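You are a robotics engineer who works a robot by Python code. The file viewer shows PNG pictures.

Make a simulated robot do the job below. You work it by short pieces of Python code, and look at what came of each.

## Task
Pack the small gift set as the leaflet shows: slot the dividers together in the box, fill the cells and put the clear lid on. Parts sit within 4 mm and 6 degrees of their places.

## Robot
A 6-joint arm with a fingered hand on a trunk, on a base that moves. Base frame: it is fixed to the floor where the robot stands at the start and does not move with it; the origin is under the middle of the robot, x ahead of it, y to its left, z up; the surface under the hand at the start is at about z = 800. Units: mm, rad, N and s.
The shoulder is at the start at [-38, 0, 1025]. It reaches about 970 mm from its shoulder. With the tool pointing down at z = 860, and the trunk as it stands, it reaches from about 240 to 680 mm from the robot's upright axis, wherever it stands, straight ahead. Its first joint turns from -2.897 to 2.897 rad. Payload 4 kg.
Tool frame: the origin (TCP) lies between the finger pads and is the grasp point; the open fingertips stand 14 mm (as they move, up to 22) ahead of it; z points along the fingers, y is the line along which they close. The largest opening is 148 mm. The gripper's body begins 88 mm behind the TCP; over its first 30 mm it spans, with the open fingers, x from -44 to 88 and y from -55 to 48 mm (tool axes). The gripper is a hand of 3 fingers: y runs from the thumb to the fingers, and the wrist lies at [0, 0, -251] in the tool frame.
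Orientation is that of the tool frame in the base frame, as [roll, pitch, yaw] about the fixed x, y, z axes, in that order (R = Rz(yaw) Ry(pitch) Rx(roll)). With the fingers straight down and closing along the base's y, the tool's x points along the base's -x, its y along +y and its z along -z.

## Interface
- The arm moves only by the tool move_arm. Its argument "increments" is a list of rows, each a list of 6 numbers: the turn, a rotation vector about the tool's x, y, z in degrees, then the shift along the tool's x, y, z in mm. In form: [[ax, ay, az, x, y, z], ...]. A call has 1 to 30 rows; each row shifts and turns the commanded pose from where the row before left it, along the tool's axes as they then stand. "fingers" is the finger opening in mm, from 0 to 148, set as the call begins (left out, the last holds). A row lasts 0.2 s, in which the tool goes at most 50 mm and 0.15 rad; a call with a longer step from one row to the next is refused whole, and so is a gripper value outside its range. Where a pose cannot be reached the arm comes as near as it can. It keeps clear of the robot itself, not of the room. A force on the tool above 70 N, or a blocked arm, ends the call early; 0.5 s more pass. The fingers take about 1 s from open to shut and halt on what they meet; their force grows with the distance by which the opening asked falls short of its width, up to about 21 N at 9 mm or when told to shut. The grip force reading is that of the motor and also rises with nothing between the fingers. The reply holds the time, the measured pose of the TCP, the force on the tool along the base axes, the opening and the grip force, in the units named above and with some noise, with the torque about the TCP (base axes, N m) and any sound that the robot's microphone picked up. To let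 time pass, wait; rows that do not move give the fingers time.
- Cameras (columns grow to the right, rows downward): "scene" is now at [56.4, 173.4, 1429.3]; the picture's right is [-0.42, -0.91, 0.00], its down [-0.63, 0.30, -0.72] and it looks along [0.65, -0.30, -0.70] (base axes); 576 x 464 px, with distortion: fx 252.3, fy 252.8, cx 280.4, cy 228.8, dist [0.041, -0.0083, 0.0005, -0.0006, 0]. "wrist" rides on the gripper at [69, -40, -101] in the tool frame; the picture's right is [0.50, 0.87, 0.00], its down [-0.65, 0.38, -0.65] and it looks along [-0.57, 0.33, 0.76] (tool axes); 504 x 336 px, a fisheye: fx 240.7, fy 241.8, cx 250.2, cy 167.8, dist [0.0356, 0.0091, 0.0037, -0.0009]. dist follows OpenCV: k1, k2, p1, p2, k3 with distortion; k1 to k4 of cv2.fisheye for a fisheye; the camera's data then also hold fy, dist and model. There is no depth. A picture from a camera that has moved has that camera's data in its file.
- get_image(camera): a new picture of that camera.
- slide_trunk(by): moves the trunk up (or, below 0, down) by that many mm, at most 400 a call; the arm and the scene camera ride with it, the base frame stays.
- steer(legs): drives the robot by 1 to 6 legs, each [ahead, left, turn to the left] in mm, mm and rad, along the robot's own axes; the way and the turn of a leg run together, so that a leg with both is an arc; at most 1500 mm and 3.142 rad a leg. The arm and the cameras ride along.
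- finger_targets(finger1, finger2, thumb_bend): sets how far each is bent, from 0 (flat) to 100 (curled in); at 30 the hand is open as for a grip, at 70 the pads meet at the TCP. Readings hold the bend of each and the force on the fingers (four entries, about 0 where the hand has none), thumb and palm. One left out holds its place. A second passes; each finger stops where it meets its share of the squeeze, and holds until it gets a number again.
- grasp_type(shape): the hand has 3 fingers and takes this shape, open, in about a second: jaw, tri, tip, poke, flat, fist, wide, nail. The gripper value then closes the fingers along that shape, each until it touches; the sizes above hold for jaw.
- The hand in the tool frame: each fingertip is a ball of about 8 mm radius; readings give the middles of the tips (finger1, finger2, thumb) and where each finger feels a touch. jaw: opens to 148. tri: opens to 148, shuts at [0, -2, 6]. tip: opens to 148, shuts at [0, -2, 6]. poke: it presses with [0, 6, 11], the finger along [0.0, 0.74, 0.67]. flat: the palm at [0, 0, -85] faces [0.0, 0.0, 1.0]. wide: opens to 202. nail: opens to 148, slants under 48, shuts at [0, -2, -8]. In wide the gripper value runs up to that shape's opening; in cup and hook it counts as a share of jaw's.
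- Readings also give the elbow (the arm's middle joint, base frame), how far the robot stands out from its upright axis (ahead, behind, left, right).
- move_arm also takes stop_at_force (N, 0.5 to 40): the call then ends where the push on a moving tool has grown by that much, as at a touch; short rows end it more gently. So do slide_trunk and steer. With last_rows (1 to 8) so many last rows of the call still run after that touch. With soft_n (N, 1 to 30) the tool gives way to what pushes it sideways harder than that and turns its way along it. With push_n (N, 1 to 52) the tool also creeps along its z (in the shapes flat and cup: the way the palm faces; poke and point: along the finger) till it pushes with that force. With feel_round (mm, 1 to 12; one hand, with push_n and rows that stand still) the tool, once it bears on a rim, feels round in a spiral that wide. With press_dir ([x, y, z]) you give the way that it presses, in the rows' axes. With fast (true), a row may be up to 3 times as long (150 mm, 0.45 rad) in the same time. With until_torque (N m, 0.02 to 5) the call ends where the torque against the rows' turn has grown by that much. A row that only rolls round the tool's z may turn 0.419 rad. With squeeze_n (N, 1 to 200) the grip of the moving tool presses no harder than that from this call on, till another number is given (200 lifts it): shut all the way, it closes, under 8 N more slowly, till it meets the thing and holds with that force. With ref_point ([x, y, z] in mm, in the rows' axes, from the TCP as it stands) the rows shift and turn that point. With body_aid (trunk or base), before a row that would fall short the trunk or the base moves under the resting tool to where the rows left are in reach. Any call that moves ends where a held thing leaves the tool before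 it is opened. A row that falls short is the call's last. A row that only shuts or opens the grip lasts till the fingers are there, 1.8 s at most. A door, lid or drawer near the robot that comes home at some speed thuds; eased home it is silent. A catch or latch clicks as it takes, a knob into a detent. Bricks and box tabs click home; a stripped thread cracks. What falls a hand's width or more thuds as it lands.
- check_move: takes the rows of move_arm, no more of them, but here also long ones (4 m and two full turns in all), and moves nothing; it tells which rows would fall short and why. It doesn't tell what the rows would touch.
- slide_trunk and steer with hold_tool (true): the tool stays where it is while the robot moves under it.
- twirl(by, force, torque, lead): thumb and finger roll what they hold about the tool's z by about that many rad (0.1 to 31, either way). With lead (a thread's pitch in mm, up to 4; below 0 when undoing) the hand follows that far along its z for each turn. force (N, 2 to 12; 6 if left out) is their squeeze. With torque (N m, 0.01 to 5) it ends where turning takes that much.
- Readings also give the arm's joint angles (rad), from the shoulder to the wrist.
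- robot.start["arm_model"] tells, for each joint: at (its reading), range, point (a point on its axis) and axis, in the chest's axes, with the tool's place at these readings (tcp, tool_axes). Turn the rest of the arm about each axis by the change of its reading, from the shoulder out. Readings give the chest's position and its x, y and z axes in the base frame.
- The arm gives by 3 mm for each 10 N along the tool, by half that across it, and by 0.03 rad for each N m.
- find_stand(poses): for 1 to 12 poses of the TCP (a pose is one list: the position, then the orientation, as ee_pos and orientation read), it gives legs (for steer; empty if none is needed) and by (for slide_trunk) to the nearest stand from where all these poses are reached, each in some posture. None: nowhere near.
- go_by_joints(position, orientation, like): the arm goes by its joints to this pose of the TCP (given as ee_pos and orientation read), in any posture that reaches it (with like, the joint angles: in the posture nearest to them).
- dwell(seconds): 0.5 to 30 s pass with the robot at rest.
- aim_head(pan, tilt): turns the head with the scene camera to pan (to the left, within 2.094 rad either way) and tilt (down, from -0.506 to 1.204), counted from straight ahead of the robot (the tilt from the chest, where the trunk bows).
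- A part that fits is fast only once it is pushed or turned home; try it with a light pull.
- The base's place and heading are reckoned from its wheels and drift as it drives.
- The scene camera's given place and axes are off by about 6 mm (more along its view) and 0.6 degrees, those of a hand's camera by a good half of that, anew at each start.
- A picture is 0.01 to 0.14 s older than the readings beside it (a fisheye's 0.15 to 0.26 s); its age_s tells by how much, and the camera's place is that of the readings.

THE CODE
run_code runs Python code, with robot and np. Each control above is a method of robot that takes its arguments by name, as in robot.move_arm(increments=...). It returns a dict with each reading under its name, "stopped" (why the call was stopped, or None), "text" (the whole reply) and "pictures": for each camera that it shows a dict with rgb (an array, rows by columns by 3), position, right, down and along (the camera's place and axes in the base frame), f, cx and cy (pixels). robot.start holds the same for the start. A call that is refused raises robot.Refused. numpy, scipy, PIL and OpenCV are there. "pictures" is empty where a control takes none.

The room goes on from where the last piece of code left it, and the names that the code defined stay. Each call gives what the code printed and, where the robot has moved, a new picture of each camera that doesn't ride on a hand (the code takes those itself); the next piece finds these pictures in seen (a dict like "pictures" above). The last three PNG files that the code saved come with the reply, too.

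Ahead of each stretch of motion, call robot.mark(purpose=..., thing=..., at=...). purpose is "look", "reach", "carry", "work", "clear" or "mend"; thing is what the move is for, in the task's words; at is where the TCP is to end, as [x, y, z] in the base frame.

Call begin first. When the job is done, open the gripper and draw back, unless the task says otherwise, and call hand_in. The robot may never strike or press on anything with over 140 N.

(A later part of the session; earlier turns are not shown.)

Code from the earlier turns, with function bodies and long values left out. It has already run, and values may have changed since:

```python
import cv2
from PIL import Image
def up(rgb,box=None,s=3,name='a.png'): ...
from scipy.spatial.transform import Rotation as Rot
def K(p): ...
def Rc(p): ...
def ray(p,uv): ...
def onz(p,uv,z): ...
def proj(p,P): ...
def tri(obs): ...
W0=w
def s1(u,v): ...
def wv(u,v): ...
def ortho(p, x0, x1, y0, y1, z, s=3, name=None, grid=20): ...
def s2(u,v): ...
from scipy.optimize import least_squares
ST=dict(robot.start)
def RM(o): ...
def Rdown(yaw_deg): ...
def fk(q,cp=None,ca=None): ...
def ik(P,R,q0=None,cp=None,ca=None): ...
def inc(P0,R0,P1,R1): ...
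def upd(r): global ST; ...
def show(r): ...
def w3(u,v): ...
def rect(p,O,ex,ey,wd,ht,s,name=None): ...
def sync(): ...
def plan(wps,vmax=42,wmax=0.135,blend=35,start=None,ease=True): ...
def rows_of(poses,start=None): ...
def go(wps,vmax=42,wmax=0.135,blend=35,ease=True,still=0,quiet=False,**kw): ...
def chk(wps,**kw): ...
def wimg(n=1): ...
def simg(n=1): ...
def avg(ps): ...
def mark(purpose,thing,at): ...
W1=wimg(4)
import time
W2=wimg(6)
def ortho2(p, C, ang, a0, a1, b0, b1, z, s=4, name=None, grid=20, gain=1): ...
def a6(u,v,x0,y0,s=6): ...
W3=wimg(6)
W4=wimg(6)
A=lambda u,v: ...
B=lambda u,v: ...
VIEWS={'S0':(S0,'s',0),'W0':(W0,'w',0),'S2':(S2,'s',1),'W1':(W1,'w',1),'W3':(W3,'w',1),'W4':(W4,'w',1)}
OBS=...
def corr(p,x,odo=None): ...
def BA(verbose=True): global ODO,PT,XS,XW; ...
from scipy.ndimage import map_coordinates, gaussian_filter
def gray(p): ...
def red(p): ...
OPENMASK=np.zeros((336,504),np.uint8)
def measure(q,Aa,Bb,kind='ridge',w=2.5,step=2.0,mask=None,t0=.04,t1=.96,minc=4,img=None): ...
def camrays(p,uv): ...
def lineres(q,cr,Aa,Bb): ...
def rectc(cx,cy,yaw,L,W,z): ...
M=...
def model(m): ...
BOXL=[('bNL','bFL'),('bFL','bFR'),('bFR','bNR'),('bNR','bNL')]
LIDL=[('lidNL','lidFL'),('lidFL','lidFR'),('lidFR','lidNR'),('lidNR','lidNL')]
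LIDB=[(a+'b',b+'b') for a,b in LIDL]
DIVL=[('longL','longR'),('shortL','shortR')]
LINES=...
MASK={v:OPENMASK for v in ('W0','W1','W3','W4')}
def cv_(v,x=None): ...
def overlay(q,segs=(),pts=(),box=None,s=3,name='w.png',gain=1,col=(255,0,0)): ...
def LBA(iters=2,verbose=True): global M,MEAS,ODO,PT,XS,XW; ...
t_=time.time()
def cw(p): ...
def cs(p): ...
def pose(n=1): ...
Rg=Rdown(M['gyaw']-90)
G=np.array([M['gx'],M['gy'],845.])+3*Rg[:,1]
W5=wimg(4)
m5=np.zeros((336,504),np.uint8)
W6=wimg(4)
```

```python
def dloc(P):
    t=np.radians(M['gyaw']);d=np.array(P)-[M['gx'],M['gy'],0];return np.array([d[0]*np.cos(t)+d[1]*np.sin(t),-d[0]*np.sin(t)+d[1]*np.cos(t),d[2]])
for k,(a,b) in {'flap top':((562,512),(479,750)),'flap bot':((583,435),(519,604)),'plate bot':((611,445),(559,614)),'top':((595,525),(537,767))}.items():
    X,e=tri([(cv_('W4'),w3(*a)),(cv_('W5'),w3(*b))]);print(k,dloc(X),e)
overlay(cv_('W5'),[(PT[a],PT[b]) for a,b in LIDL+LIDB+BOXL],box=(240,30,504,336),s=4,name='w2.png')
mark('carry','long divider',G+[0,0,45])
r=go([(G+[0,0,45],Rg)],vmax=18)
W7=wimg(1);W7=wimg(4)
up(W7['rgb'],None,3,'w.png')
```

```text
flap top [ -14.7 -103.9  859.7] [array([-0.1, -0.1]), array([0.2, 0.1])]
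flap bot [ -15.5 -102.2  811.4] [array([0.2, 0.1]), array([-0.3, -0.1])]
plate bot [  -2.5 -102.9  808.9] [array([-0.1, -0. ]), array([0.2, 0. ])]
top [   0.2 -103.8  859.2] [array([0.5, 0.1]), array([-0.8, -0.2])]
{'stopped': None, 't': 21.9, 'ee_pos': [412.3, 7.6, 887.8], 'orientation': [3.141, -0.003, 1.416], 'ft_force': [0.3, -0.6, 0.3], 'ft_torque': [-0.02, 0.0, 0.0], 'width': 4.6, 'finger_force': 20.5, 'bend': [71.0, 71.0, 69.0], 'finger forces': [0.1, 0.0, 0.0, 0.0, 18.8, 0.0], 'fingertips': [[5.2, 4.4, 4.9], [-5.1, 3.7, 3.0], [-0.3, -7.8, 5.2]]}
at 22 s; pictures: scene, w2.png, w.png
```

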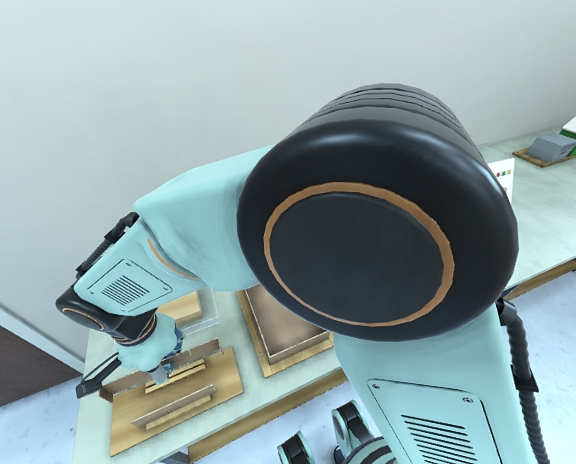

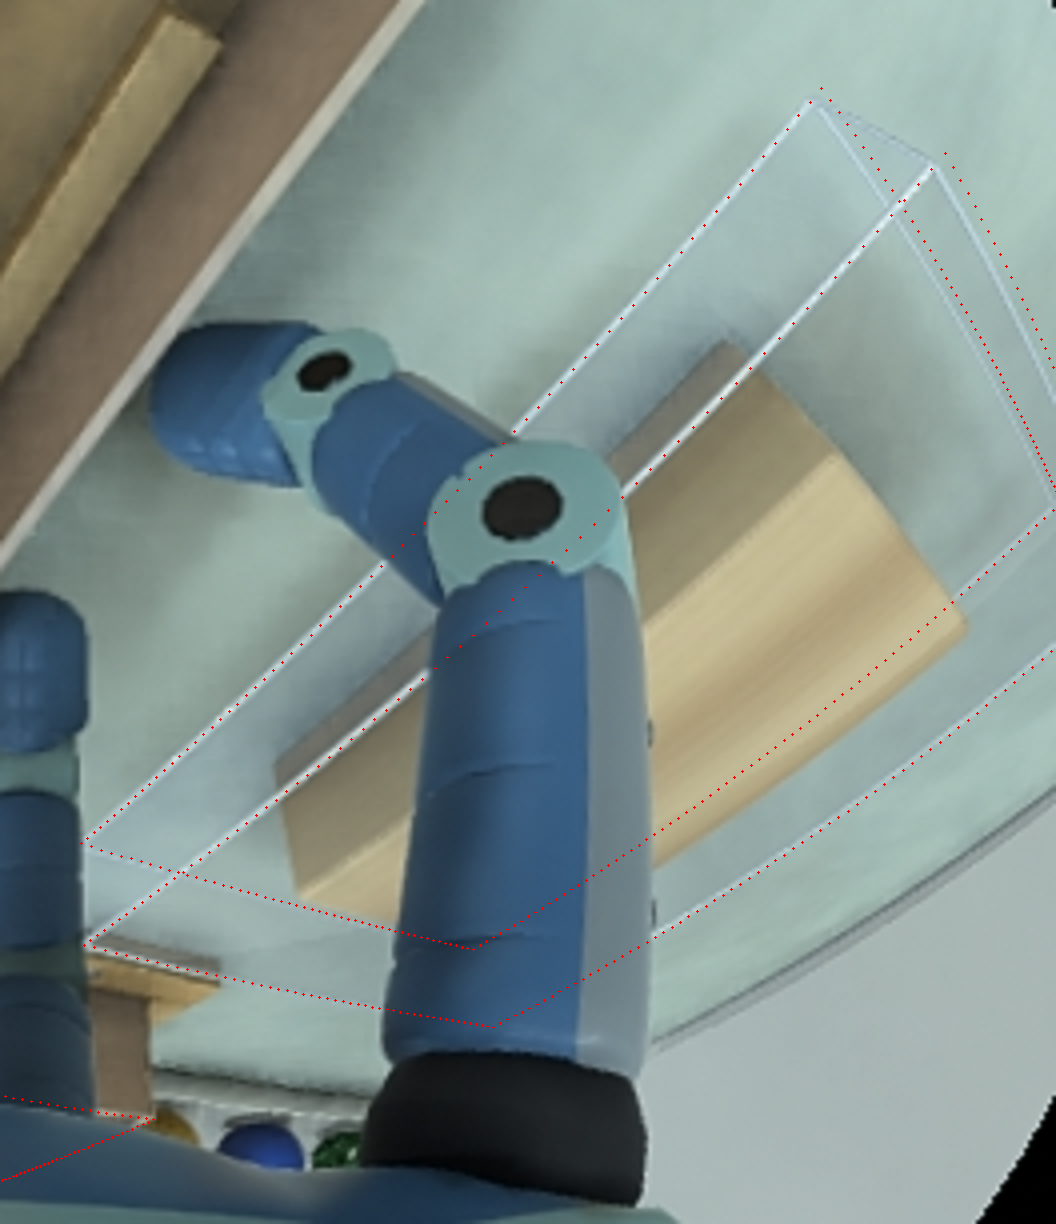

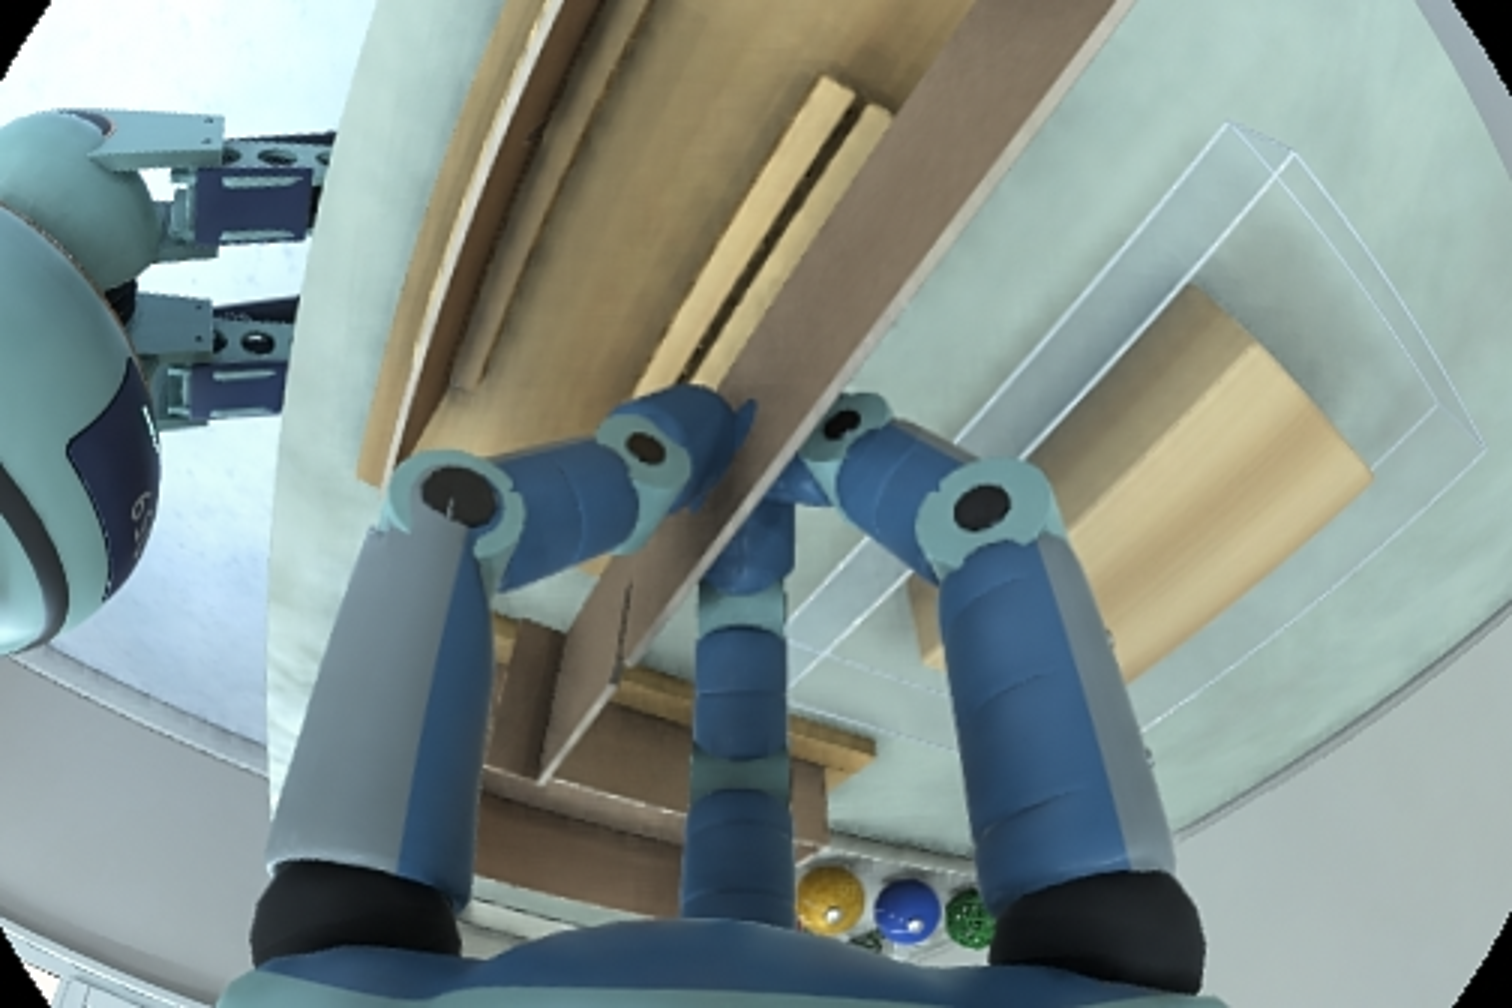

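```python
m7=np.zeros((336,504),np.uint8)
cv2.fillPoly(m7,[(np.array([(240,1008),(260,850),(380,480),(420,440),(590,420),(690,370),(990,0),(1150,0),(890,340),(900,410),(1060,460),(1190,870),(1300,1008)])/3).astype(np.int32)],1)
VIEWS['W7']=(W7,'w',1);MASK['W7']=m7;LINES['W7']=[DIVL[1],('lidNR','lidNL'),('lidNRb','lidNLb'),('lidNL','lidFL'),('lidNLb','lidFLb'),('lidFL','lidFR')]
OBS['W7']={k:w3(*v) for k,v in dict(lidNL=(1294,153),lidNLb=(1228,123),lidFL=(1484,449),lidFLb=(1438,402)).items()}
XI=np.zeros(4);DV={}
def cwI(p,xi):
    q=dict(p);q['f']=p['f']*(1+xi[0]);q['fy']=p['fy']*(1+xi[0]);q['cx']=p['cx']+xi[1];q['cy']=p['cy']+xi[2];q['dist']=np.array(p['dist'])+[xi[3],0,0,0];return q
def LBA2(iters=2,sig=(0.3,0.0007),si=(0.004,.5,.5,.005),w0=3.5,verbose=True):
    global XW,XS,ODO,M,PT,MEAS,XI,DV
    mk=list(M);P=model(M);vs=list(VIEWS)
    free=[k for k in sorted({k for o in OBS.values() for k in o if sum(k in o2 for o2 in OBS.values())>1}) if k not in P and k!='flFR']
    for k in free:
        if k not in PT: PT[k]=tri([(cv_(v),o[k]) for v,o in OBS.items() if k in o])[0]
    n1=20;n2=n1+6*len(vs);n3=n2+len(mk)
    def cam(v,x):
        q=cv_(v,x);i=vs.index(v);q=corr(q,x[n1+6*i:n1+6*i+6])
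        return cwI(q,x[16:20]) if VIEWS[v][1]=='w' else q
    for it in range(iters):
        x0=np.r_[XW,XS,ODO,XI,np.concatenate([DV.get(v,np.zeros(6)) for v in vs]),[M[k] for k in mk],np.array([PT[k] for k in free]).ravel()]
        P=model(M);MEAS={}
        for v,L in LINES.items():
            q=cam(v,x0)
            for a,b in L:
                uv=measure(q,P[a],P[b],mask=MASK.get(v),w=(w0 if v in('W5','W7') else 2) if it==0 else 1.6,step=3)
                if len(uv)>3: MEAS[v,a,b]=uv
        cache={}
        def f(x,rep=False):
            m=dict(zip(mk,x[n2:n3]));P=model(m);P.update(zip(free,x[n3:].reshape(-1,3)))
            res=[x[:3]/2.5,x[3:6]/0.005,x[6:9]/5,x[9:12]/0.009,x[12:14]/8,[x[14]/0.01,x[15]/1],x[16:20]/np.array(si),(x[n1:n2].reshape(-1,6)/np.repeat(sig,3)).ravel()]
            Q={v:cam(v,x) for v in VIEWS};RR={v:Rc(Q[v]) for v in Q}
            key=tuple(x[16:20])
            if key not in cache: cache[key]={k:camrays(Q[k[0]],uv) for k,uv in MEAS.items()}
            for v,o in OBS.items():
                ks=[k for k in o if k in P];e=proj(Q[v],[P[k] for k in ks])-np.array([o[k] for k in ks]);res.append(e.ravel()/np.repeat([1. if k[0]=='b' and k[1] in 'NF' else .5 for k in ks],2))
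                if rep: print(v,'rms',np.sqrt((e**2).mean()).round(2),{k:e[i].round(1).tolist() for i,k in enumerate(ks) if np.abs(e[i]).max()>1})
            for (v,a,b),cr in cache[key].items():
                n=np.cross(P[a]-Q[v]['position'],P[b]-Q[v]['position']);n/=np.linalg.norm(n);e=cr@(RR[v].T@n)*245;res.append(e/0.2/np.sqrt(max(1,len(e)/4)))
                if rep and (abs(np.median(e))>.2 or e.std()>.4): print('   ',v,a,b,len(e),np.median(e).round(2),e.std().round(2))
            return np.concatenate(res)
        s=least_squares(f,x0,loss='soft_l1',f_scale=1,x_scale=np.r_[[1,1,1,.003,.003,.003]*2,1,1,.003,1,.003,1,1,.003,[1,1,1,.003,.003,.003]*len(vs),np.ones(len(x0)-n2)],max_nfev=12)
        x=s.x;XW=x[:6];XS=x[6:12];ODO=x[12:16];XI=x[16:20];DV=dict(zip(vs,x[n1:n2].reshape(-1,6)));M=dict(zip(mk,x[n2:n3]));PT.update(zip(free,x[n3:].reshape(-1,3)));PT.update(model(M))
    if verbose:
        f(x,True);sd=np.sqrt(np.diag(np.linalg.inv(s.jac.T@s.jac)));print('cost',s.cost)
        print('wrist',XW[:3],np.degrees(XW[3:]).round(2).tolist(),'sd',sd[:3],np.degrees(sd[3:6]).round(2).tolist(),'XI',XI.round(4).tolist());print('scene',XS[:3],np.degrees(XS[3:]).round(2).tolist(),'odo',ODO.round(3).tolist())
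        print({v:(d[:3].round(1).tolist(),np.degrees(d[3:]).round(2).tolist()) for v,d in DV.items()})
        print({k:(round(float(M[k]),2),round(float(sd[n2+i]),1)) for i,k in enumerate(mk)});print({k:PT[k].round(1).tolist() for k in free})
t_=time.time();LBA2();print(time.time()-t_)
```

```text
S0 rms 0.44 {'bNR': [1.1, -0.4], 'bFL': [-0.1, -1.2]}
W0 rms 0.77 {'bNL': [1.5, 1.5], 'bFR': [-1.8, 0.1], 'bFL': [-0.2, 1.2]}
S2 rms 0.35 {'bFR': [0.1, -1.1]}
W1 rms 0.41 {'bFL': [0.5, 1.1]}
W3 rms 0.77 {'bNL': [-1.4, -0.7], 'bFR': [-0.3, 1.7], 'bNR': [-1.8, 0.6], 'lidNR': [-0.2, -1.1], 'lidNRb': [-1.3, 0.9], 'lidFRb': [-1.5, 1.2]}
W4 rms 0.61 {'bNL': [-1.0, -0.4], 'bNR': [-2.8, -0.0], 'bFL': [-0.2, 1.0], 'lidFR': [-1.2, 0.4], 'lidFLb': [0.6, -1.0]}
W5 rms 0.74 {'longR': [-0.5, -1.3], 'lidNR': [-1.7, -0.0], 'lidNRb': [-1.3, 0.9]}
W7 rms 0.43 {}
    S0 bFL bFR 12 -0.12 0.58
    S0 lidNR lidNL 24 -0.2 0.14
    S0 longL longR 24 -0.39 0.1
cost 169.66056217998695
wrist [-0.7  0.9  0.3] [-0.21, 0.11, -0.26] sd [1.5 1.9 1.9] [0.14, 0.16, 0.14] XI [0.0023, 0.2863, 0.4054, 0.0034]
scene [-0.2  3.2 -0.4] [-0.35, -0.37, -0.33] odo [-4.777, 0.854, 0.006, -0.1]
{'S0': ([-0.0, 0.0, -0.1], [0.0, -0.01, 0.01]), 'W0': ([-0.1, 0.0, 0.1], [0.01, -0.01, -0.0]), 'S2': ([0.0, -0.0, 0.1], [-0.01, 0.0, -0.02]), 'W1': ([0.1, -0.0, -0.0], [0.01, 0.02, -0.0]), 'W3': ([-0.6, 0.1, 0.1], [-0.18, -0.04, -0.01]), 'W4': ([-0.5, 0.2, 0.3], [-0.09, -0.0, 0.0]), 'W5': ([0.4, 0.1, -2.1], [0.04, -0.01, -0.01]), 'W7': ([1.1, -1.9, -0.1], [0.05, 0.07, 0.02])}
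{'bx': (416.87, 0.8), 'by': (-266.25, 0.9), 'byaw': (-8.68, 0.2), 'bL': (216.51, 0.5), 'bW': (149.21, 0.4), 'bz': (854.35, 2.5), 'lx': (565.65, 1.2), 'ly': (-17.18, 1.0), 'lyaw': (-8.85, 0.2), 'lL': (157.12, 0.4), 'lW': (224.9, 0.6), 'lz': (842.53, 2.5), 'lzb': (813.81, 2.5), 'gx': (407.75, 1.3), 'gy': (6.78, 1.3), 'gyaw': (-8.66, 0.2), 'gL': (211.13, 1.0), 'gz': (856.77, 2.5), 'sx': (346.66, 1.3), 'sy': (15.78, 1.4), 'syaw': (-8.84, 0.2), 'sL': (144.38, 1.0)}
{'blkFR': [596.1, -95.9, 840.3], 'blkNR': [511.6, -82.9, 840.2], 'blue': [679.4, -365.1, 825.8], 'gold': [610.2, -353.6, 826.4], 'green': [749.3, -376.9, 824.2], 'jFL': [557.8, -193.2, 807.6], 'jNL': [306.1, -154.2, 808.1], 'jNR': [277.2, -339.2, 809.2], 'rackNR': [307.0, -103.2, 802.9], 'red': [598.1, -427.6, 826.1], 'sc1': [351.4, -169.0, 811.4], 'sc2': [508.0, -193.0, 811.6]}
25.272518157958984
at 22 s; pictures: none, as the robot has not moved
```

```python
rr=robot.get_image(camera='wrist');print({k:v for k,v in rr.items() if k!='pictures'});print(rr['pictures']['wrist']['age_s'],rr['pictures']['wrist']['position'],W7['position'])
W7b=wimg(6)
def shift(a,b,box):
    x0,y0,x1,y1=box;A_=gray(a)[y0:y1,x0:x1].astype(np.float32);B_=gray(b)[y0:y1,x0:x1].astype(np.float32)
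    w_=np.eye(2,3,dtype=np.float32);_,w_=cv2.findTransformECC(A_,B_,w_,cv2.MOTION_TRANSLATION,(3,100,1e-6),None,1);return w_[:,2].round(2).tolist()
print('W7->fresh',shift(W7,W7b,(380,30,500,180)),shift(W7,W7b,(240,10,290,50)),shift(W7,W7b,(168,200,215,270)))
print('W5->W6',shift(W5,W6,(405,45,500,200)),shift(W5,W6,(260,20,300,50)),W5['position'],W6['position'])
print([wimg(1)['position'] for _ in range(5)])
```

```text
{'stopped': None, 'text': 'taken', 'taken': ''}
0.235 [383.6  81.2 989.5] [383.6  81.2 989.5]
W7->fresh [-0.0, 0.0] [0.0, -0.0] [0.0, 0.0]
W5->W6 [1.5, 1.590000033378601] [0.10999999940395355, 0.7300000190734863] [384.6  80.6 945.9] [384.7  80.5 946.1]
[array([383.6,  81.2, 989.5]), array([383.6,  81.2, 989.5]), array([383.6,  81.2, 989.5]), array([383.6,  81.2, 989.5]), array([383.6,  81.2, 989.5])]
at 22 s; pictures: none, as the robot has not moved
```

```python
VIEWS['W6']=(W6,'w',1);MASK['W6']=m7;LINES['W6']=[DIVL[1],('lidNR','lidNL'),('lidNRb','lidNLb'),('lidNL','lidFL'),('lidNLb','lidFLb'),('lidFL','lidFR'),('bNL','bFL')]
OBS['W6']={k:w3(*v) for k,v in dict(lidNL=(1425,218),lidNLb=(1333,170),jFL=(885,826),blkNR=(947,768)).items()}
LAG={'W3':[.3,1,-.1],'W4':[.1,1,-.1],'W5':[0,0,-1],'W7':[0,0,1],'W1':[0,-1,0]}
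import inspect
def LBA3(iters=2,w0=2.5,verbose=True,si=(0.001,.3,.3,.001)):
    global XW,XS,ODO,M,PT,MEAS,XI,DV
    mk=list(M);P=model(M);vs=list(VIEWS)
    free=[k for k in sorted({k for o in OBS.values() for k in o if sum(k in o2 for o2 in OBS.values())>1}) if k not in P and k!='flFR']
    for k in free:
        if k not in PT: PT[k]=tri([(cv_(v),o[k]) for v,o in OBS.items() if k in o])[0]
    n1=20;n2=n1+6*len(vs);n3=n2+len(mk)
    Wt=[]
    for v in vs:
        C=np.eye(3)*.2**2;sr=.0006
        if v in LAG:
            d=Rc(VIEWS[v][0]).T@np.array(LAG[v],float);d/=np.linalg.norm(d);C=np.eye(3)*.5**2+np.outer(d,d)*9;sr=.002
        Wm=np.eye(6)/sr;Wm[:3,:3]=np.linalg.cholesky(np.linalg.inv(C)).T;Wt.append(Wm)
    def cam(v,x):
        q=cv_(v,x);i=vs.index(v);q=corr(q,x[n1+6*i:n1+6*i+6])
        return cwI(q,x[16:20]) if VIEWS[v][1]=='w' else q
    for it in range(iters):
        x0=np.r_[XW,XS,ODO,XI,np.concatenate([DV.get(v,np.zeros(6)) for v in vs]),[M[k] for k in mk],np.array([PT[k] for k in free]).ravel()]
        P=model(M);MEAS={}
        for v,L in LINES.items():
            q=cam(v,x0)
            for a,b in L:
                uv=measure(q,P[a],P[b],mask=MASK.get(v),w=w0 if it==0 else 1.6,step=3)
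                if len(uv)>3: MEAS[v,a,b]=uv
        cache={}
        def f(x,rep=False):
            m=dict(zip(mk,x[n2:n3]));P=model(m);P.update(zip(free,x[n3:].reshape(-1,3)))
            res=[x[:3]/2.5,x[3:6]/0.005,x[6:9]/5,x[9:12]/0.009,x[12:14]/8,[x[14]/0.01,x[15]/1],x[16:20]/np.array(si)]+[w_@d for w_,d in zip(Wt,x[n1:n2].reshape(-1,6))]
            npri=sum(len(a) for a in res)
            Q={v:cam(v,x) for v in VIEWS};RR={v:Rc(Q[v]) for v in Q}
            key=tuple(x[16:20])
            if key not in cache: cache[key]={k:camrays(Q[k[0]],uv) for k,uv in MEAS.items()}
            for v,o in OBS.items():
                ks=[k for k in o if k in P]
                if not ks: continue
                e=proj(Q[v],[P[k] for k in ks])-np.array([o[k] for k in ks]);res.append(e.ravel()/np.repeat([1.5 if k[0]=='b' and k[1] in 'NF' else .6 for k in ks],2))
                if rep: print(v,'rms',np.sqrt((e**2).mean()).round(2),{k:e[i].round(1).tolist() for i,k in enumerate(ks) if np.abs(e[i]).max()>1})
            for (v,a,b),cr in cache[key].items():
                n=np.cross(P[a]-Q[v]['position'],P[b]-Q[v]['position']);n/=np.linalg.norm(n);e=cr@(RR[v].T@n)*245;res.append(e/0.2/np.sqrt(max(1,len(e)/4)))
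                if rep and (abs(np.median(e))>.2 or e.std()>.4): print('   ',v,a,b,len(e),np.median(e).round(2),e.std().round(2))
            r_=np.concatenate(res);z=r_[npri:];r_[npri:]=np.sign(z)*np.sqrt(2*(np.sqrt(1+z*z)-1));return r_
        s=least_squares(f,x0,x_scale=np.r_[[1,1,1,.003,.003,.003]*2,1,1,.003,1,.003,1,1,.003,[1,1,1,.003,.003,.003]*len(vs),np.ones(len(x0)-n2)],max_nfev=7)
        x=s.x;XW=x[:6];XS=x[6:12];ODO=x[12:16];XI=x[16:20];DV=dict(zip(vs,x[n1:n2].reshape(-1,6)));M=dict(zip(mk,x[n2:n3]));PT.update(zip(free,x[n3:].reshape(-1,3)));PT.update(model(M))
    if verbose:
        f(x,True);sd=np.sqrt(np.diag(np.linalg.inv(s.jac.T@s.jac)));print('cost',s.cost)
        print('wrist',XW[:3],np.degrees(XW[3:]).round(2).tolist(),'sd',sd[:3],np.degrees(sd[3:6]).round(2).tolist(),'XI',XI.round(4).tolist());print('scene',XS[:3],np.degrees(XS[3:]).round(2).tolist(),'odo',ODO.round(3).tolist())
        print({v:((Rc(VIEWS[v][0])@d[:3]).round(1).tolist(),np.degrees(d[3:]).round(2).tolist()) for v,d in DV.items()})
        print({k:(round(float(M[k]),2),round(float(sd[n2+i]),1)) for i,k in enumerate(mk)});print({k:PT[k].round(1).tolist() for k in free})
def cw(p): return cwI(corr(p,XW),XI)
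def cvv(v):
    q=corr(cv_(v),DV[v]);return cwI(q,XI) if VIEWS[v][1]=='w' else q
def wimg(n=1): return robot.get_image(camera='wrist')['pictures']['wrist']
def simg(n=1): return robot.get_image(camera='scene')['pictures']['scene']
LBA3()
for k,(a,b) in {'flap top':((562,512),(479,750)),'flap bot':((583,435),(519,604)),'plate bot':((611,445),(559,614)),'top':((595,525),(537,767))}.items():
    X,e=tri([(cvv('W4'),w3(*a)),(cvv('W5'),w3(*b))]);print(k,dloc(X),e)
up(W7['rgb'],(150,170,250,275),10,'w.png');up(W5['rgb'],(150,170,250,275),10,'w2.png');up(W4['rgb'],(170,105,245,185),12,'w3.png')
```

```text
S0 rms 0.44 {'bNR': [1.1, -0.4], 'bFL': [-0.1, -1.2]}
W0 rms 0.78 {'bNL': [1.5, 1.5], 'bFR': [-1.8, 0.1], 'bFL': [-0.2, 1.2]}
S2 rms 0.36 {'bFR': [0.1, -1.1]}
W1 rms 0.37 {'bFL': [0.4, 1.0]}
W3 rms 0.78 {'bNL': [-1.4, -0.7], 'bFR': [-0.3, 1.7], 'bNR': [-1.8, 0.6], 'lidNR': [-0.2, -1.1], 'lidNRb': [-1.3, 0.9], 'lidFRb': [-1.5, 1.3]}
W4 rms 0.61 {'bNL': [-1.1, -0.3], 'bNR': [-2.8, -0.2], 'bFL': [-0.3, 1.0], 'lidFR': [-1.3, 0.3]}
W5 rms 0.78 {'longR': [-0.5, -1.4], 'lidNR': [-1.8, -0.0], 'lidNRb': [-1.3, 0.9]}
W7 rms 0.38 {}
W6 rms 0.57 {'lidNLb': [0.2, -1.1]}
    S0 bFL bFR 12 -0.12 0.58
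    S0 longL longR 24 -0.37 0.1
cost 130.3370724325901
wrist [-0.5 -0.3 -0.5] [-0.2, -0.04, -0.18] sd [1.2 1.9 1.8] [0.08, 0.12, 0.11] XI [0.0005, 0.0918, 0.0953, 0.0015]
scene [ 0.4  2.8 -1.9] [-0.34, -0.3, -0.24] odo [-4.577, 1.613, 0.006, -0.012]
{'S0': ([-0.0, 0.0, 0.0], [0.01, -0.0, 0.01]), 'W0': ([0.0, -0.0, -0.0], [0.01, -0.0, -0.0]), 'S2': ([0.0, -0.0, -0.0], [-0.01, 0.0, -0.01]), 'W1': ([-0.1, 1.0, -0.0], [0.03, 0.03, -0.01]), 'W3': ([-0.9, -2.0, 0.3], [-0.22, -0.05, 0.0]), 'W4': ([-0.2, -2.1, 0.2], [-0.1, 0.01, -0.0]), 'W5': ([0.3, -0.3, 2.5], [0.11, -0.1, -0.06]), 'W7': ([0.5, 0.2, -0.8], [0.09, 0.07, 0.11]), 'W6': ([-0.1, 0.0, -0.0], [-0.0, 0.0, -0.01])}
{'bx': (415.7, 0.9), 'by': (-266.73, 0.8), 'byaw': (-8.82, 0.1), 'bL': (216.55, 0.5), 'bW': (149.28, 0.4), 'bz': (855.38, 2.3), 'lx': (565.37, 1.0), 'ly': (-17.79, 1.0), 'lyaw': (-8.97, 0.1), 'lL': (157.53, 0.5), 'lW': (225.28, 0.6), 'lz': (843.28, 2.3), 'lzb': (814.56, 2.4), 'gx': (407.38, 1.1), 'gy': (6.46, 1.2), 'gyaw': (-8.81, 0.1), 'gL': (211.4, 1.0), 'gz': (857.53, 2.3), 'sx': (346.25, 1.2), 'sy': (15.62, 1.3), 'syaw': (-9.04, 0.1), 'sL': (144.55, 1.1)}
{'blkFR': [595.6, -96.5, 841.3], 'blkNR': [511.4, -83.4, 840.6], 'blue': [678.0, -366.1, 827.1], 'gold': [608.8, -354.4, 827.7], 'green': [748.0, -377.9, 825.7], 'jFL': [557.3, -194.4, 807.7], 'jNL': [305.2, -154.3, 809.0], 'jNR': [275.7, -339.4, 810.3], 'rackNR': [306.3, -103.5, 803.7], 'red': [596.4, -428.4, 827.5], 'sc1': [350.5, -169.3, 812.5], 'sc2': [507.2, -193.7, 812.4]}
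flap top [ -15.5 -102.4  860.8] [array([-0.2, -0.1]), array([0.3, 0.1])]
flap bot [ -16.2 -102.2  811. ] [array([0.1, 0. ]), array([-0.1, -0. ])]
plate bot [  -3.  -103.1  808.3] [array([-0.2, -0.1]), array([0.3, 0.1])]
top [  -0.6 -102.6  860.2] [array([0.5, 0.1]), array([-0.8, -0.2])]
at 22 s; pictures: w.png, w2.png, w3.png
```

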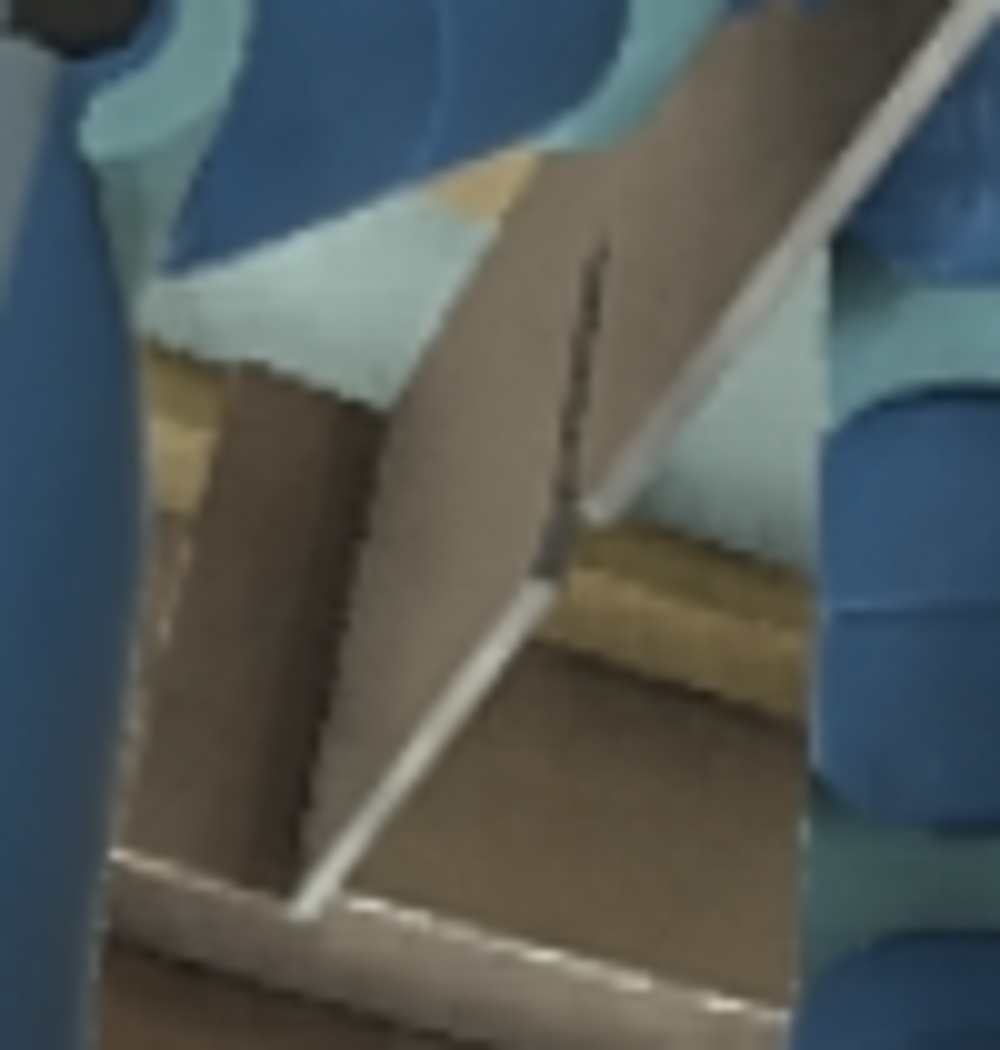

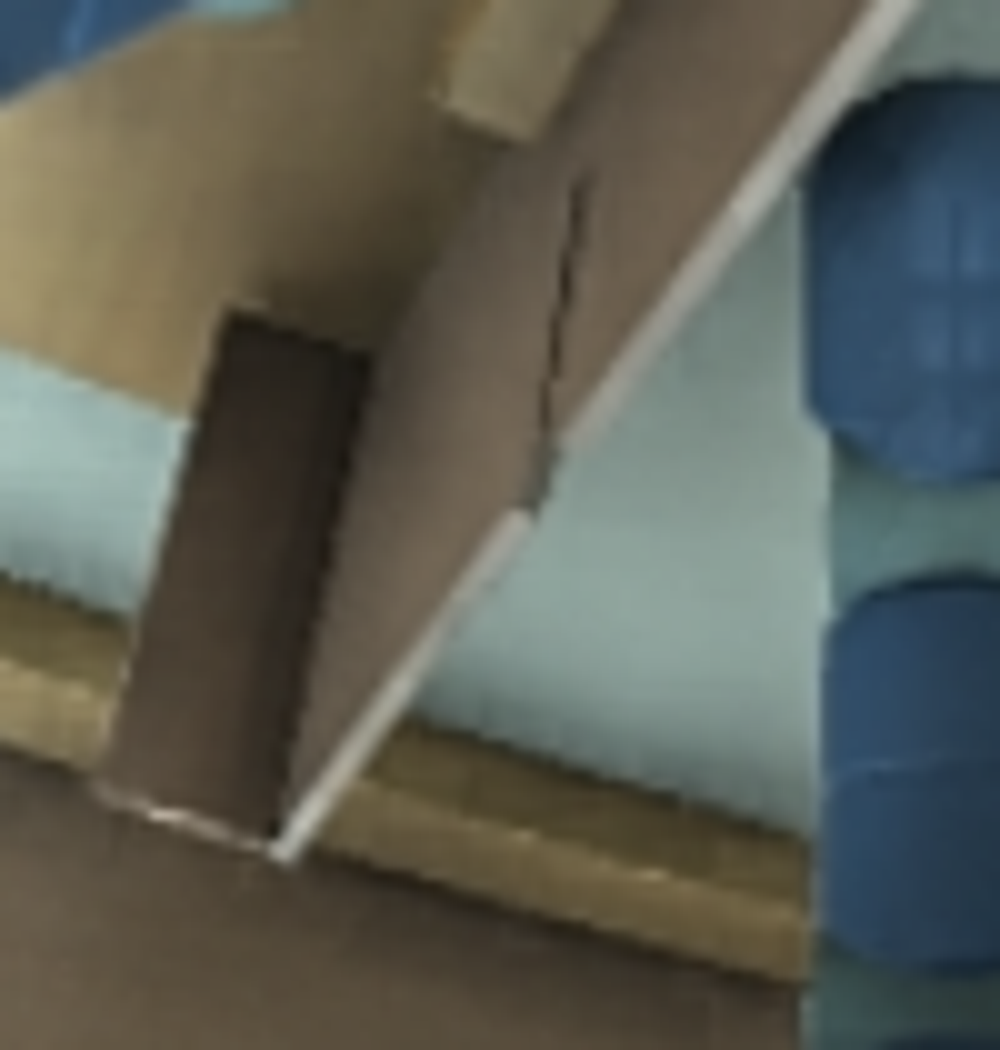

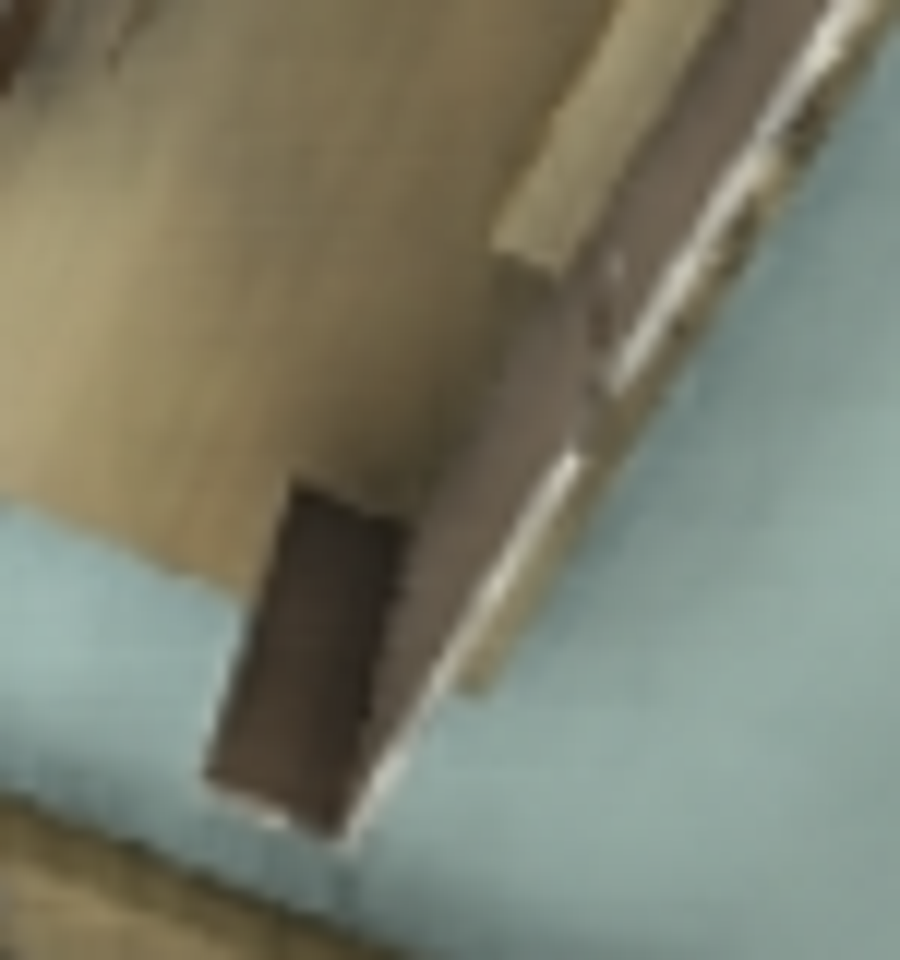

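```python
def onplane(q,uv,P,n):
    d=ray(q,uv);o=q['position'];return o+d*(((np.array(P)-o)@n)/(d@n))[:,None]
C10=lambda u,v:a6(u,v,150,170,10)
q5=cvv('W5');t=np.radians(M['gyaw']);ea=np.array([np.cos(t),np.sin(t),0]);eb=np.array([-np.sin(t),np.cos(t),0]);Cg=np.array([M['gx'],M['gy'],0])
for k,uv in dict(end=(284,858),farlip=(520,512),nearlip=(563,442),flaptop=(100,790)).items(): print(k,dloc(onz(q5,C10(*uv),M['gz'])[0]))
q4=cvv('W4');C12=lambda u,v:a6(u,v,170,105,12)
for k,uv in dict(end=(343,843),farlip=(573,455),nearlip=(617,392),flaptop=(205,785)).items(): print('W4',k,dloc(onz(q4,C12(*uv),M['gz'])[0]))
print('W4 left end',dloc(onz(q4,w3(919,14),M['gz'])[0]))
for k,uv in dict(pb=(372,350),fb=(229,308)).items(): print(k,dloc(onplane(q5,C10(*uv),Cg-103.7*eb,eb)[0]))
for k,uv in dict(pb=(407,520),fb=(293,480)).items(): print('W4',k,dloc(onplane(q4,C12(*uv),Cg-103.7*eb,eb)[0]))
print('slot bottom',dloc(onplane(q5,C10(582,178),Cg-47*eb,eb)[0]))
up(W4['rgb'],(270,0,330,40),14,'w3.png')
```

```text
end [   0.6 -108.2  857.5]
farlip [ -0.1 -52.6 857.5]
nearlip [ -0.4 -44.3 857.5]
flaptop [ -15.4 -106.9  857.5]
W4 end [  -0.5 -105.4  857.5]
W4 farlip [ -0.1 -51.5 857.5]
W4 nearlip [  0.4 -43.5 857.5]
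W4 flaptop [ -15.5 -105.2  857.5]
W4 left end [  0.3 106.4 857.5]
pb [  -2.4 -103.7  807.8]
fb [ -16.2 -103.7  809.2]
W4 pb [  -2.5 -103.7  807.2]
W4 fb [ -16.2 -103.7  808.8]
slot bottom [ -1.4 -47.  833.1]
at 22 s; pictures: w3.png
```

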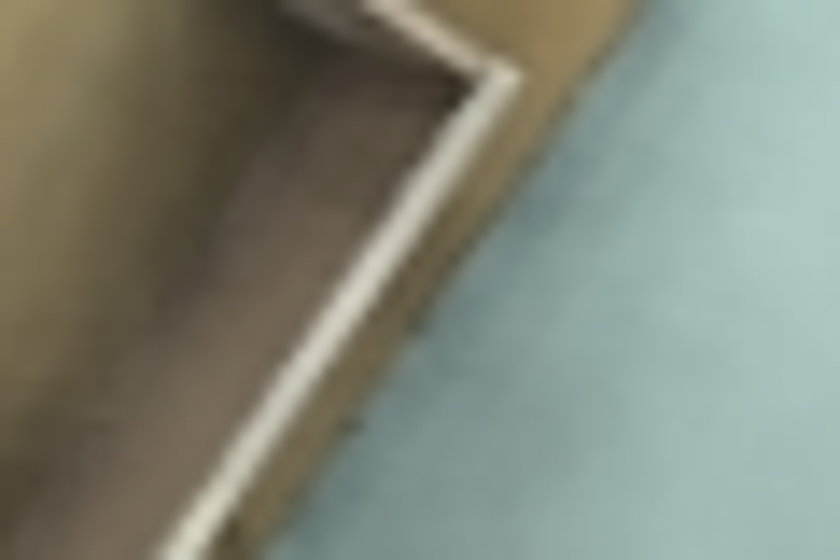

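```python
def toolcam(p):
    q=dict(p);R=np.array([[.5,.8660254,0],[-.6557,.3786,-.6533],[-.5658,.3267,.7571]]).T
    q['position']=TC0[0];q['right'],q['down'],q['along']=TC0[1].T;return cw(q)
# nominal camera in the tool frame from the start readings
R0_=RM(robot.start['orientation']);TC0=(R0_.T@(W0['position']-np.array(robot.start['ee_pos'])),R0_.T@Rc(W0));print(TC0[0],TC0[1].round(3).tolist())
def tool_of(p):
    R=Rc(p)@TC0[1].T;return p['position']-R@TC0[0],R
print(tool_of(W7)[0],tool_of(W6)[0],tool_of(W5)[0])
```

```text
[ 69.5 -37.7 -98.6] [[0.499, -0.656, -0.566], [0.866, 0.378, 0.326], [0.0, -0.653, 0.757]]
[410.3   6.7 890.9] [411.3   6.1 847.4] [411.1   6.2 847.2]
at 22 s; pictures: none, as the robot has not moved
```

```python
RD={'W0':(W0,[260.5,-332.9,1130.1],[-3.142,0,-3.141]),'W1':(W1,[285.9,-622.2,1129.1],[3.14,.001,3.023]),'W2':(W2,[194.2,-858.3,990.9],[-3.141,-.005,1.833]),'W3':(W3,[384.3,-188.1,985.5],[3.141,-.001,1.414]),'W4':(W4,[408.5,31.4,964.2],[3.141,-.001,1.414]),'W5':(W5,[412.1,7.5,843.8],[3.141,-.003,1.416]),'W6':(W6,[412.2,7.5,844],[3.141,-.003,1.416]),'W7':(W7,[412.3,7.6,887.8],[3.141,-.003,1.416])}
for k,(p_,P_,o_) in RD.items():
    R_=RM(o_);print(k,R_.T@(p_['position']-P_),np.degrees(Rot.from_matrix(TC0[1].T@R_.T@Rc(p_)).as_rotvec()).round(2).tolist(),p_['age_s'])
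print(fk(ST['joint angles'])[0],ST['ee_pos'],ST['chest position'],ST['robot x, y, heading'])
```

```text
W0 [ 69.5 -37.7 -98.6] [-0.0, -0.0, 0.0] 0.231
W1 [ 68.5 -39.6 -99.9] [0.05, 0.02, 0.02] 0.231
W2 [  69.8  -38.  -101. ] [-0.1, 0.02, -0.03] 0.242
W3 [ 70.6 -37.7 -98.8] [-0.04, -0.07, -0.14] 0.245
W4 [  69.7  -39.1 -100.5] [-0.08, 0.0, -0.12] 0.239
W5 [  68.3  -38.4 -101.9] [-0.1, -0.08, -0.04] 0.229
W6 [  68.2  -38.4 -101.9] [-0.08, -0.06, -0.01] 0.222
W7 [  68.6  -39.6 -101.5] [-0.14, -0.03, -0.09] 0.235
[411.4   8.8 888.6] [412.3, 7.6, 887.8] [-1.5, -252.2, 1030.1] [69.2, -261.0, -0.118]
at 22 s; pictures: none, as the robot has not moved
```

```python
TC0=(np.array([69.,-38.6,-100.6]),TC0[1]@Rot.from_rotvec(np.radians([-.07,-.02,-.06])).as_matrix())
QT=toolcam(W7)
# divider frame: x along its length (tool x; far end at -x), y across (flaps at -y), z down from the top edge
DP=dict(end=(-105,0,0),farlip=(-51.3,0,0),nearlip=(-43.3,0,0),flaptop=(-104.5,-15.5,0),pb=(-103,-1,51),fb=(-103,-15.5,51),sb=(-47.8,-1,25.5))
def fitpose(q,pts,picks,lines,x0,prior,psig=.5,mask=None,iters=3,rep=True):
    x=np.array(x0,float)
    def T(x,P): return np.array(P,float)@Rot.from_rotvec(np.radians(x[3:])).as_matrix().T+x[:3]
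    ms=[]
    for it in range(iters):
        def f(x):
            res=[prior(x,T)]
            if picks: res.append(((proj(q,T(x,[pts[k] for k in picks]))-np.array(list(picks.values())))/psig).ravel())
            for a,b,cr in ms:
                e=lineres(q,cr,T(x,a),T(x,b));res.append(e/.25/np.sqrt(max(1,len(e)/4)))
            return np.concatenate(res)
        if it>0 or not picks:
            ms=[]
            for a,b,kind in lines:
                uv=measure(q,T(x,a),T(x,b),kind=kind,w=4 if it<2 else 2,mask=mask,t0=0,t1=1)
                if len(uv)>3: ms.append((a,b,camrays(q,uv)))
        s=least_squares(f,x,loss='soft_l1',f_scale=1.5);x=s.x
    if rep:
        print('pose',x.round(2).tolist(),'sd',np.sqrt(np.diag(np.linalg.inv(s.jac.T@s.jac))).round(2).tolist())
        if picks: print({k:(proj(q,T(x,pts[k]))[0]-picks[k]).round(1).tolist() for k in picks})
        print([(len(cr),np.median(lineres(q,cr,T(x,a),T(x,b))).round(2),lineres(q,cr,T(x,a),T(x,b)).std().round(2)) for a,b,cr in ms])
    return x,T
def TT(x,P): return np.array(P,float)@Rot.from_rotvec(np.radians(x[3:])).as_matrix().T+x[:3]
LL=[((15,0,0),(90,0,0),'ridge'),((-100,0,0),(-55,0,0),'ridge'),((25,-1,51),(100,-1,51),'step')]
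pk5={k:C10(*v) for k,v in dict(end=(284,858),farlip=(520,512),nearlip=(563,442),flaptop=(100,790),pb=(372,350),fb=(229,308),sb=(582,178)).items()}
x5,_=fitpose(QT|{'rgb':W5['rgb']},DP,pk5,LL[:2],[1,-3,-12,0,0,0],lambda x,T:np.r_[(x[4])/.2])
pk7={k:C10(*v) for k,v in dict(end=(302,912),farlip=(541,585),nearlip=(594,517),flaptop=(113,850),pb=(388,410),fb=(236,362),sb=(601,245)).items()}
x7,_=fitpose(QT,DP,pk7,LL,[1,-1,-15,0,0,0],lambda x,T:np.r_[(T(x,[0,0,20])[0]-1)/1.0])
DSEG=[((-105,0,0),(105,0,0)),((-105,-1,51),(105,-1,51)),((-103,-1,0),(-103,-1,51)),((-103,-15.5,0),(-103,-15.5,51)),((-103,-1,51),(-103,-15.5,51))]
overlay(QT,[(TT(x7,a),TT(x7,b)) for a,b in DSEG],box=(140,0,400,280),s=4)
```

```text
pose [-0.36, -5.11, -11.28, 0.7, -0.27, -0.16] sd [1.37, 0.42, 1.11, 0.47, 0.24, 0.1]
{'end': [-0.3, -0.6], 'farlip': [0.1, 0.1], 'nearlip': [0.6, 0.4], 'flaptop': [-0.4, 0.1], 'pb': [0.6, -0.4], 'fb': [0.1, -1.6], 'sb': [-0.8, 0.5]}
[(74, np.float64(-0.02), np.float64(0.12)), (18, np.float64(0.04), np.float64(0.2))]
pose [-0.92, -2.64, -14.19, 0.15, -1.42, -0.13] sd [1.15, 0.43, 1.0, 0.23, 0.3, 0.13]
{'end': [-0.5, 0.8], 'farlip': [0.4, -0.4], 'nearlip': [0.1, -0.3], 'flaptop': [-0.3, 0.8], 'pb': [0.4, -0.2], 'fb': [0.7, -0.9], 'sb': [-0.5, 0.2]}
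[(77, np.float64(-0.11), np.float64(0.15)), (18, np.float64(-0.01), np.float64(0.2)), (51, np.float64(-0.01), np.float64(0.13))]
at 22 s; pictures: w.png
```

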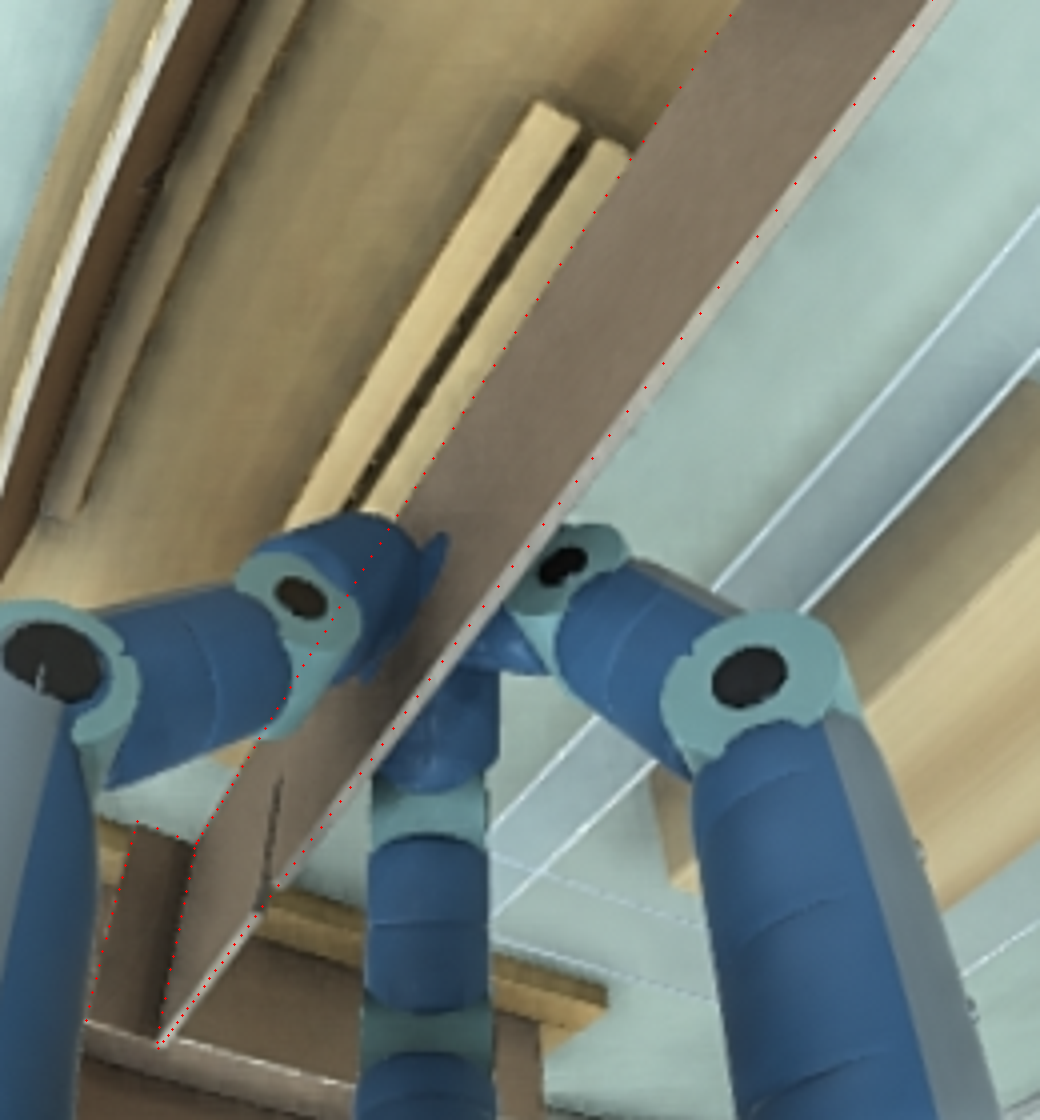

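```python
def boxf(m=None):
    m=m or M;t=np.radians(m['byaw']);return np.array([m['bx'],m['by'],0]),np.array([np.cos(t),np.sin(t),0]),np.array([-np.sin(t),np.cos(t),0])
def BP(a,b,z):
    c,ea,eb=boxf();return c+a*ea+b*eb+[0,0,z]
def bloc(P):
    c,ea,eb=boxf();d=np.array(P)-c;return np.stack([d@ea,d@eb,d[...,2]],-1)
def tool_for(x,Pobj,Robj):
    Rt=Robj@Rot.from_rotvec(np.radians(x[3:])).as_matrix().T;return Pobj-Rt@x[:3],Rt
# slot of the short divider
ts=np.radians(M['syaw']);sa=np.array([np.cos(ts),np.sin(ts),0]);sb=np.array([-np.sin(ts),np.cos(ts),0]);Cs=np.array([M['sx'],M['sy'],0])
X=onplane(cvv('S2'),A(437,945),Cs-sa,sa)[0];print('slot from scene',(X-Cs)@sb,X[2])
X=onplane(cvv('S0'),s1(414,777),Cs-sa,sa)[0];print('slot from scene0',(X-Cs)@sb,X[2])
xd=np.array([-0.2,-2.5,-14.2,0.1,-1.2,-0.05])
Pt,Rt=tool_for(xd,BP(0,17.9,855.5+7+51),Rdown(M['byaw']));print(Pt)
wps=[(G+[0,0,72],Rg,25),(Pt+[0,12,18],Rt),(Pt,Rt,20)]
mark('carry','long divider',Pt)
r=go(wps,blend=30,still=2)
W8=wimg();S8=seen['scene']
overlay(cw(W8),[(PT[a],PT[b]) for a,b in BOXL],s=3,gain=1.2)
```

```text
slot from scene 20.201231675132348 822.822081307132
slot from scene0 19.331650432728996 825.5007675597722
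[ 418.3 -246.5  899.3]
{'stopped': None, 't': 25.6, 'ee_pos': [417.6, -245.7, 900.1], 'orientation': [-3.14, -0.02, 2.987], 'ft_force': [-0.1, 0.2, 0.3], 'ft_torque': [-0.01, -0.01, 0.01], 'width': 4.6, 'finger_force': 20.8, 'bend': [71.0, 71.0, 69.0], 'finger forces': [0.1, 0.0, 0.0, 0.1, 18.7, 0.0], 'fingertips': [[5.2, 4.4, 4.9], [-5.1, 3.7, 3.0], [-0.3, -7.8, 5.2]]}
at 26 s; pictures: scene, w.png
```

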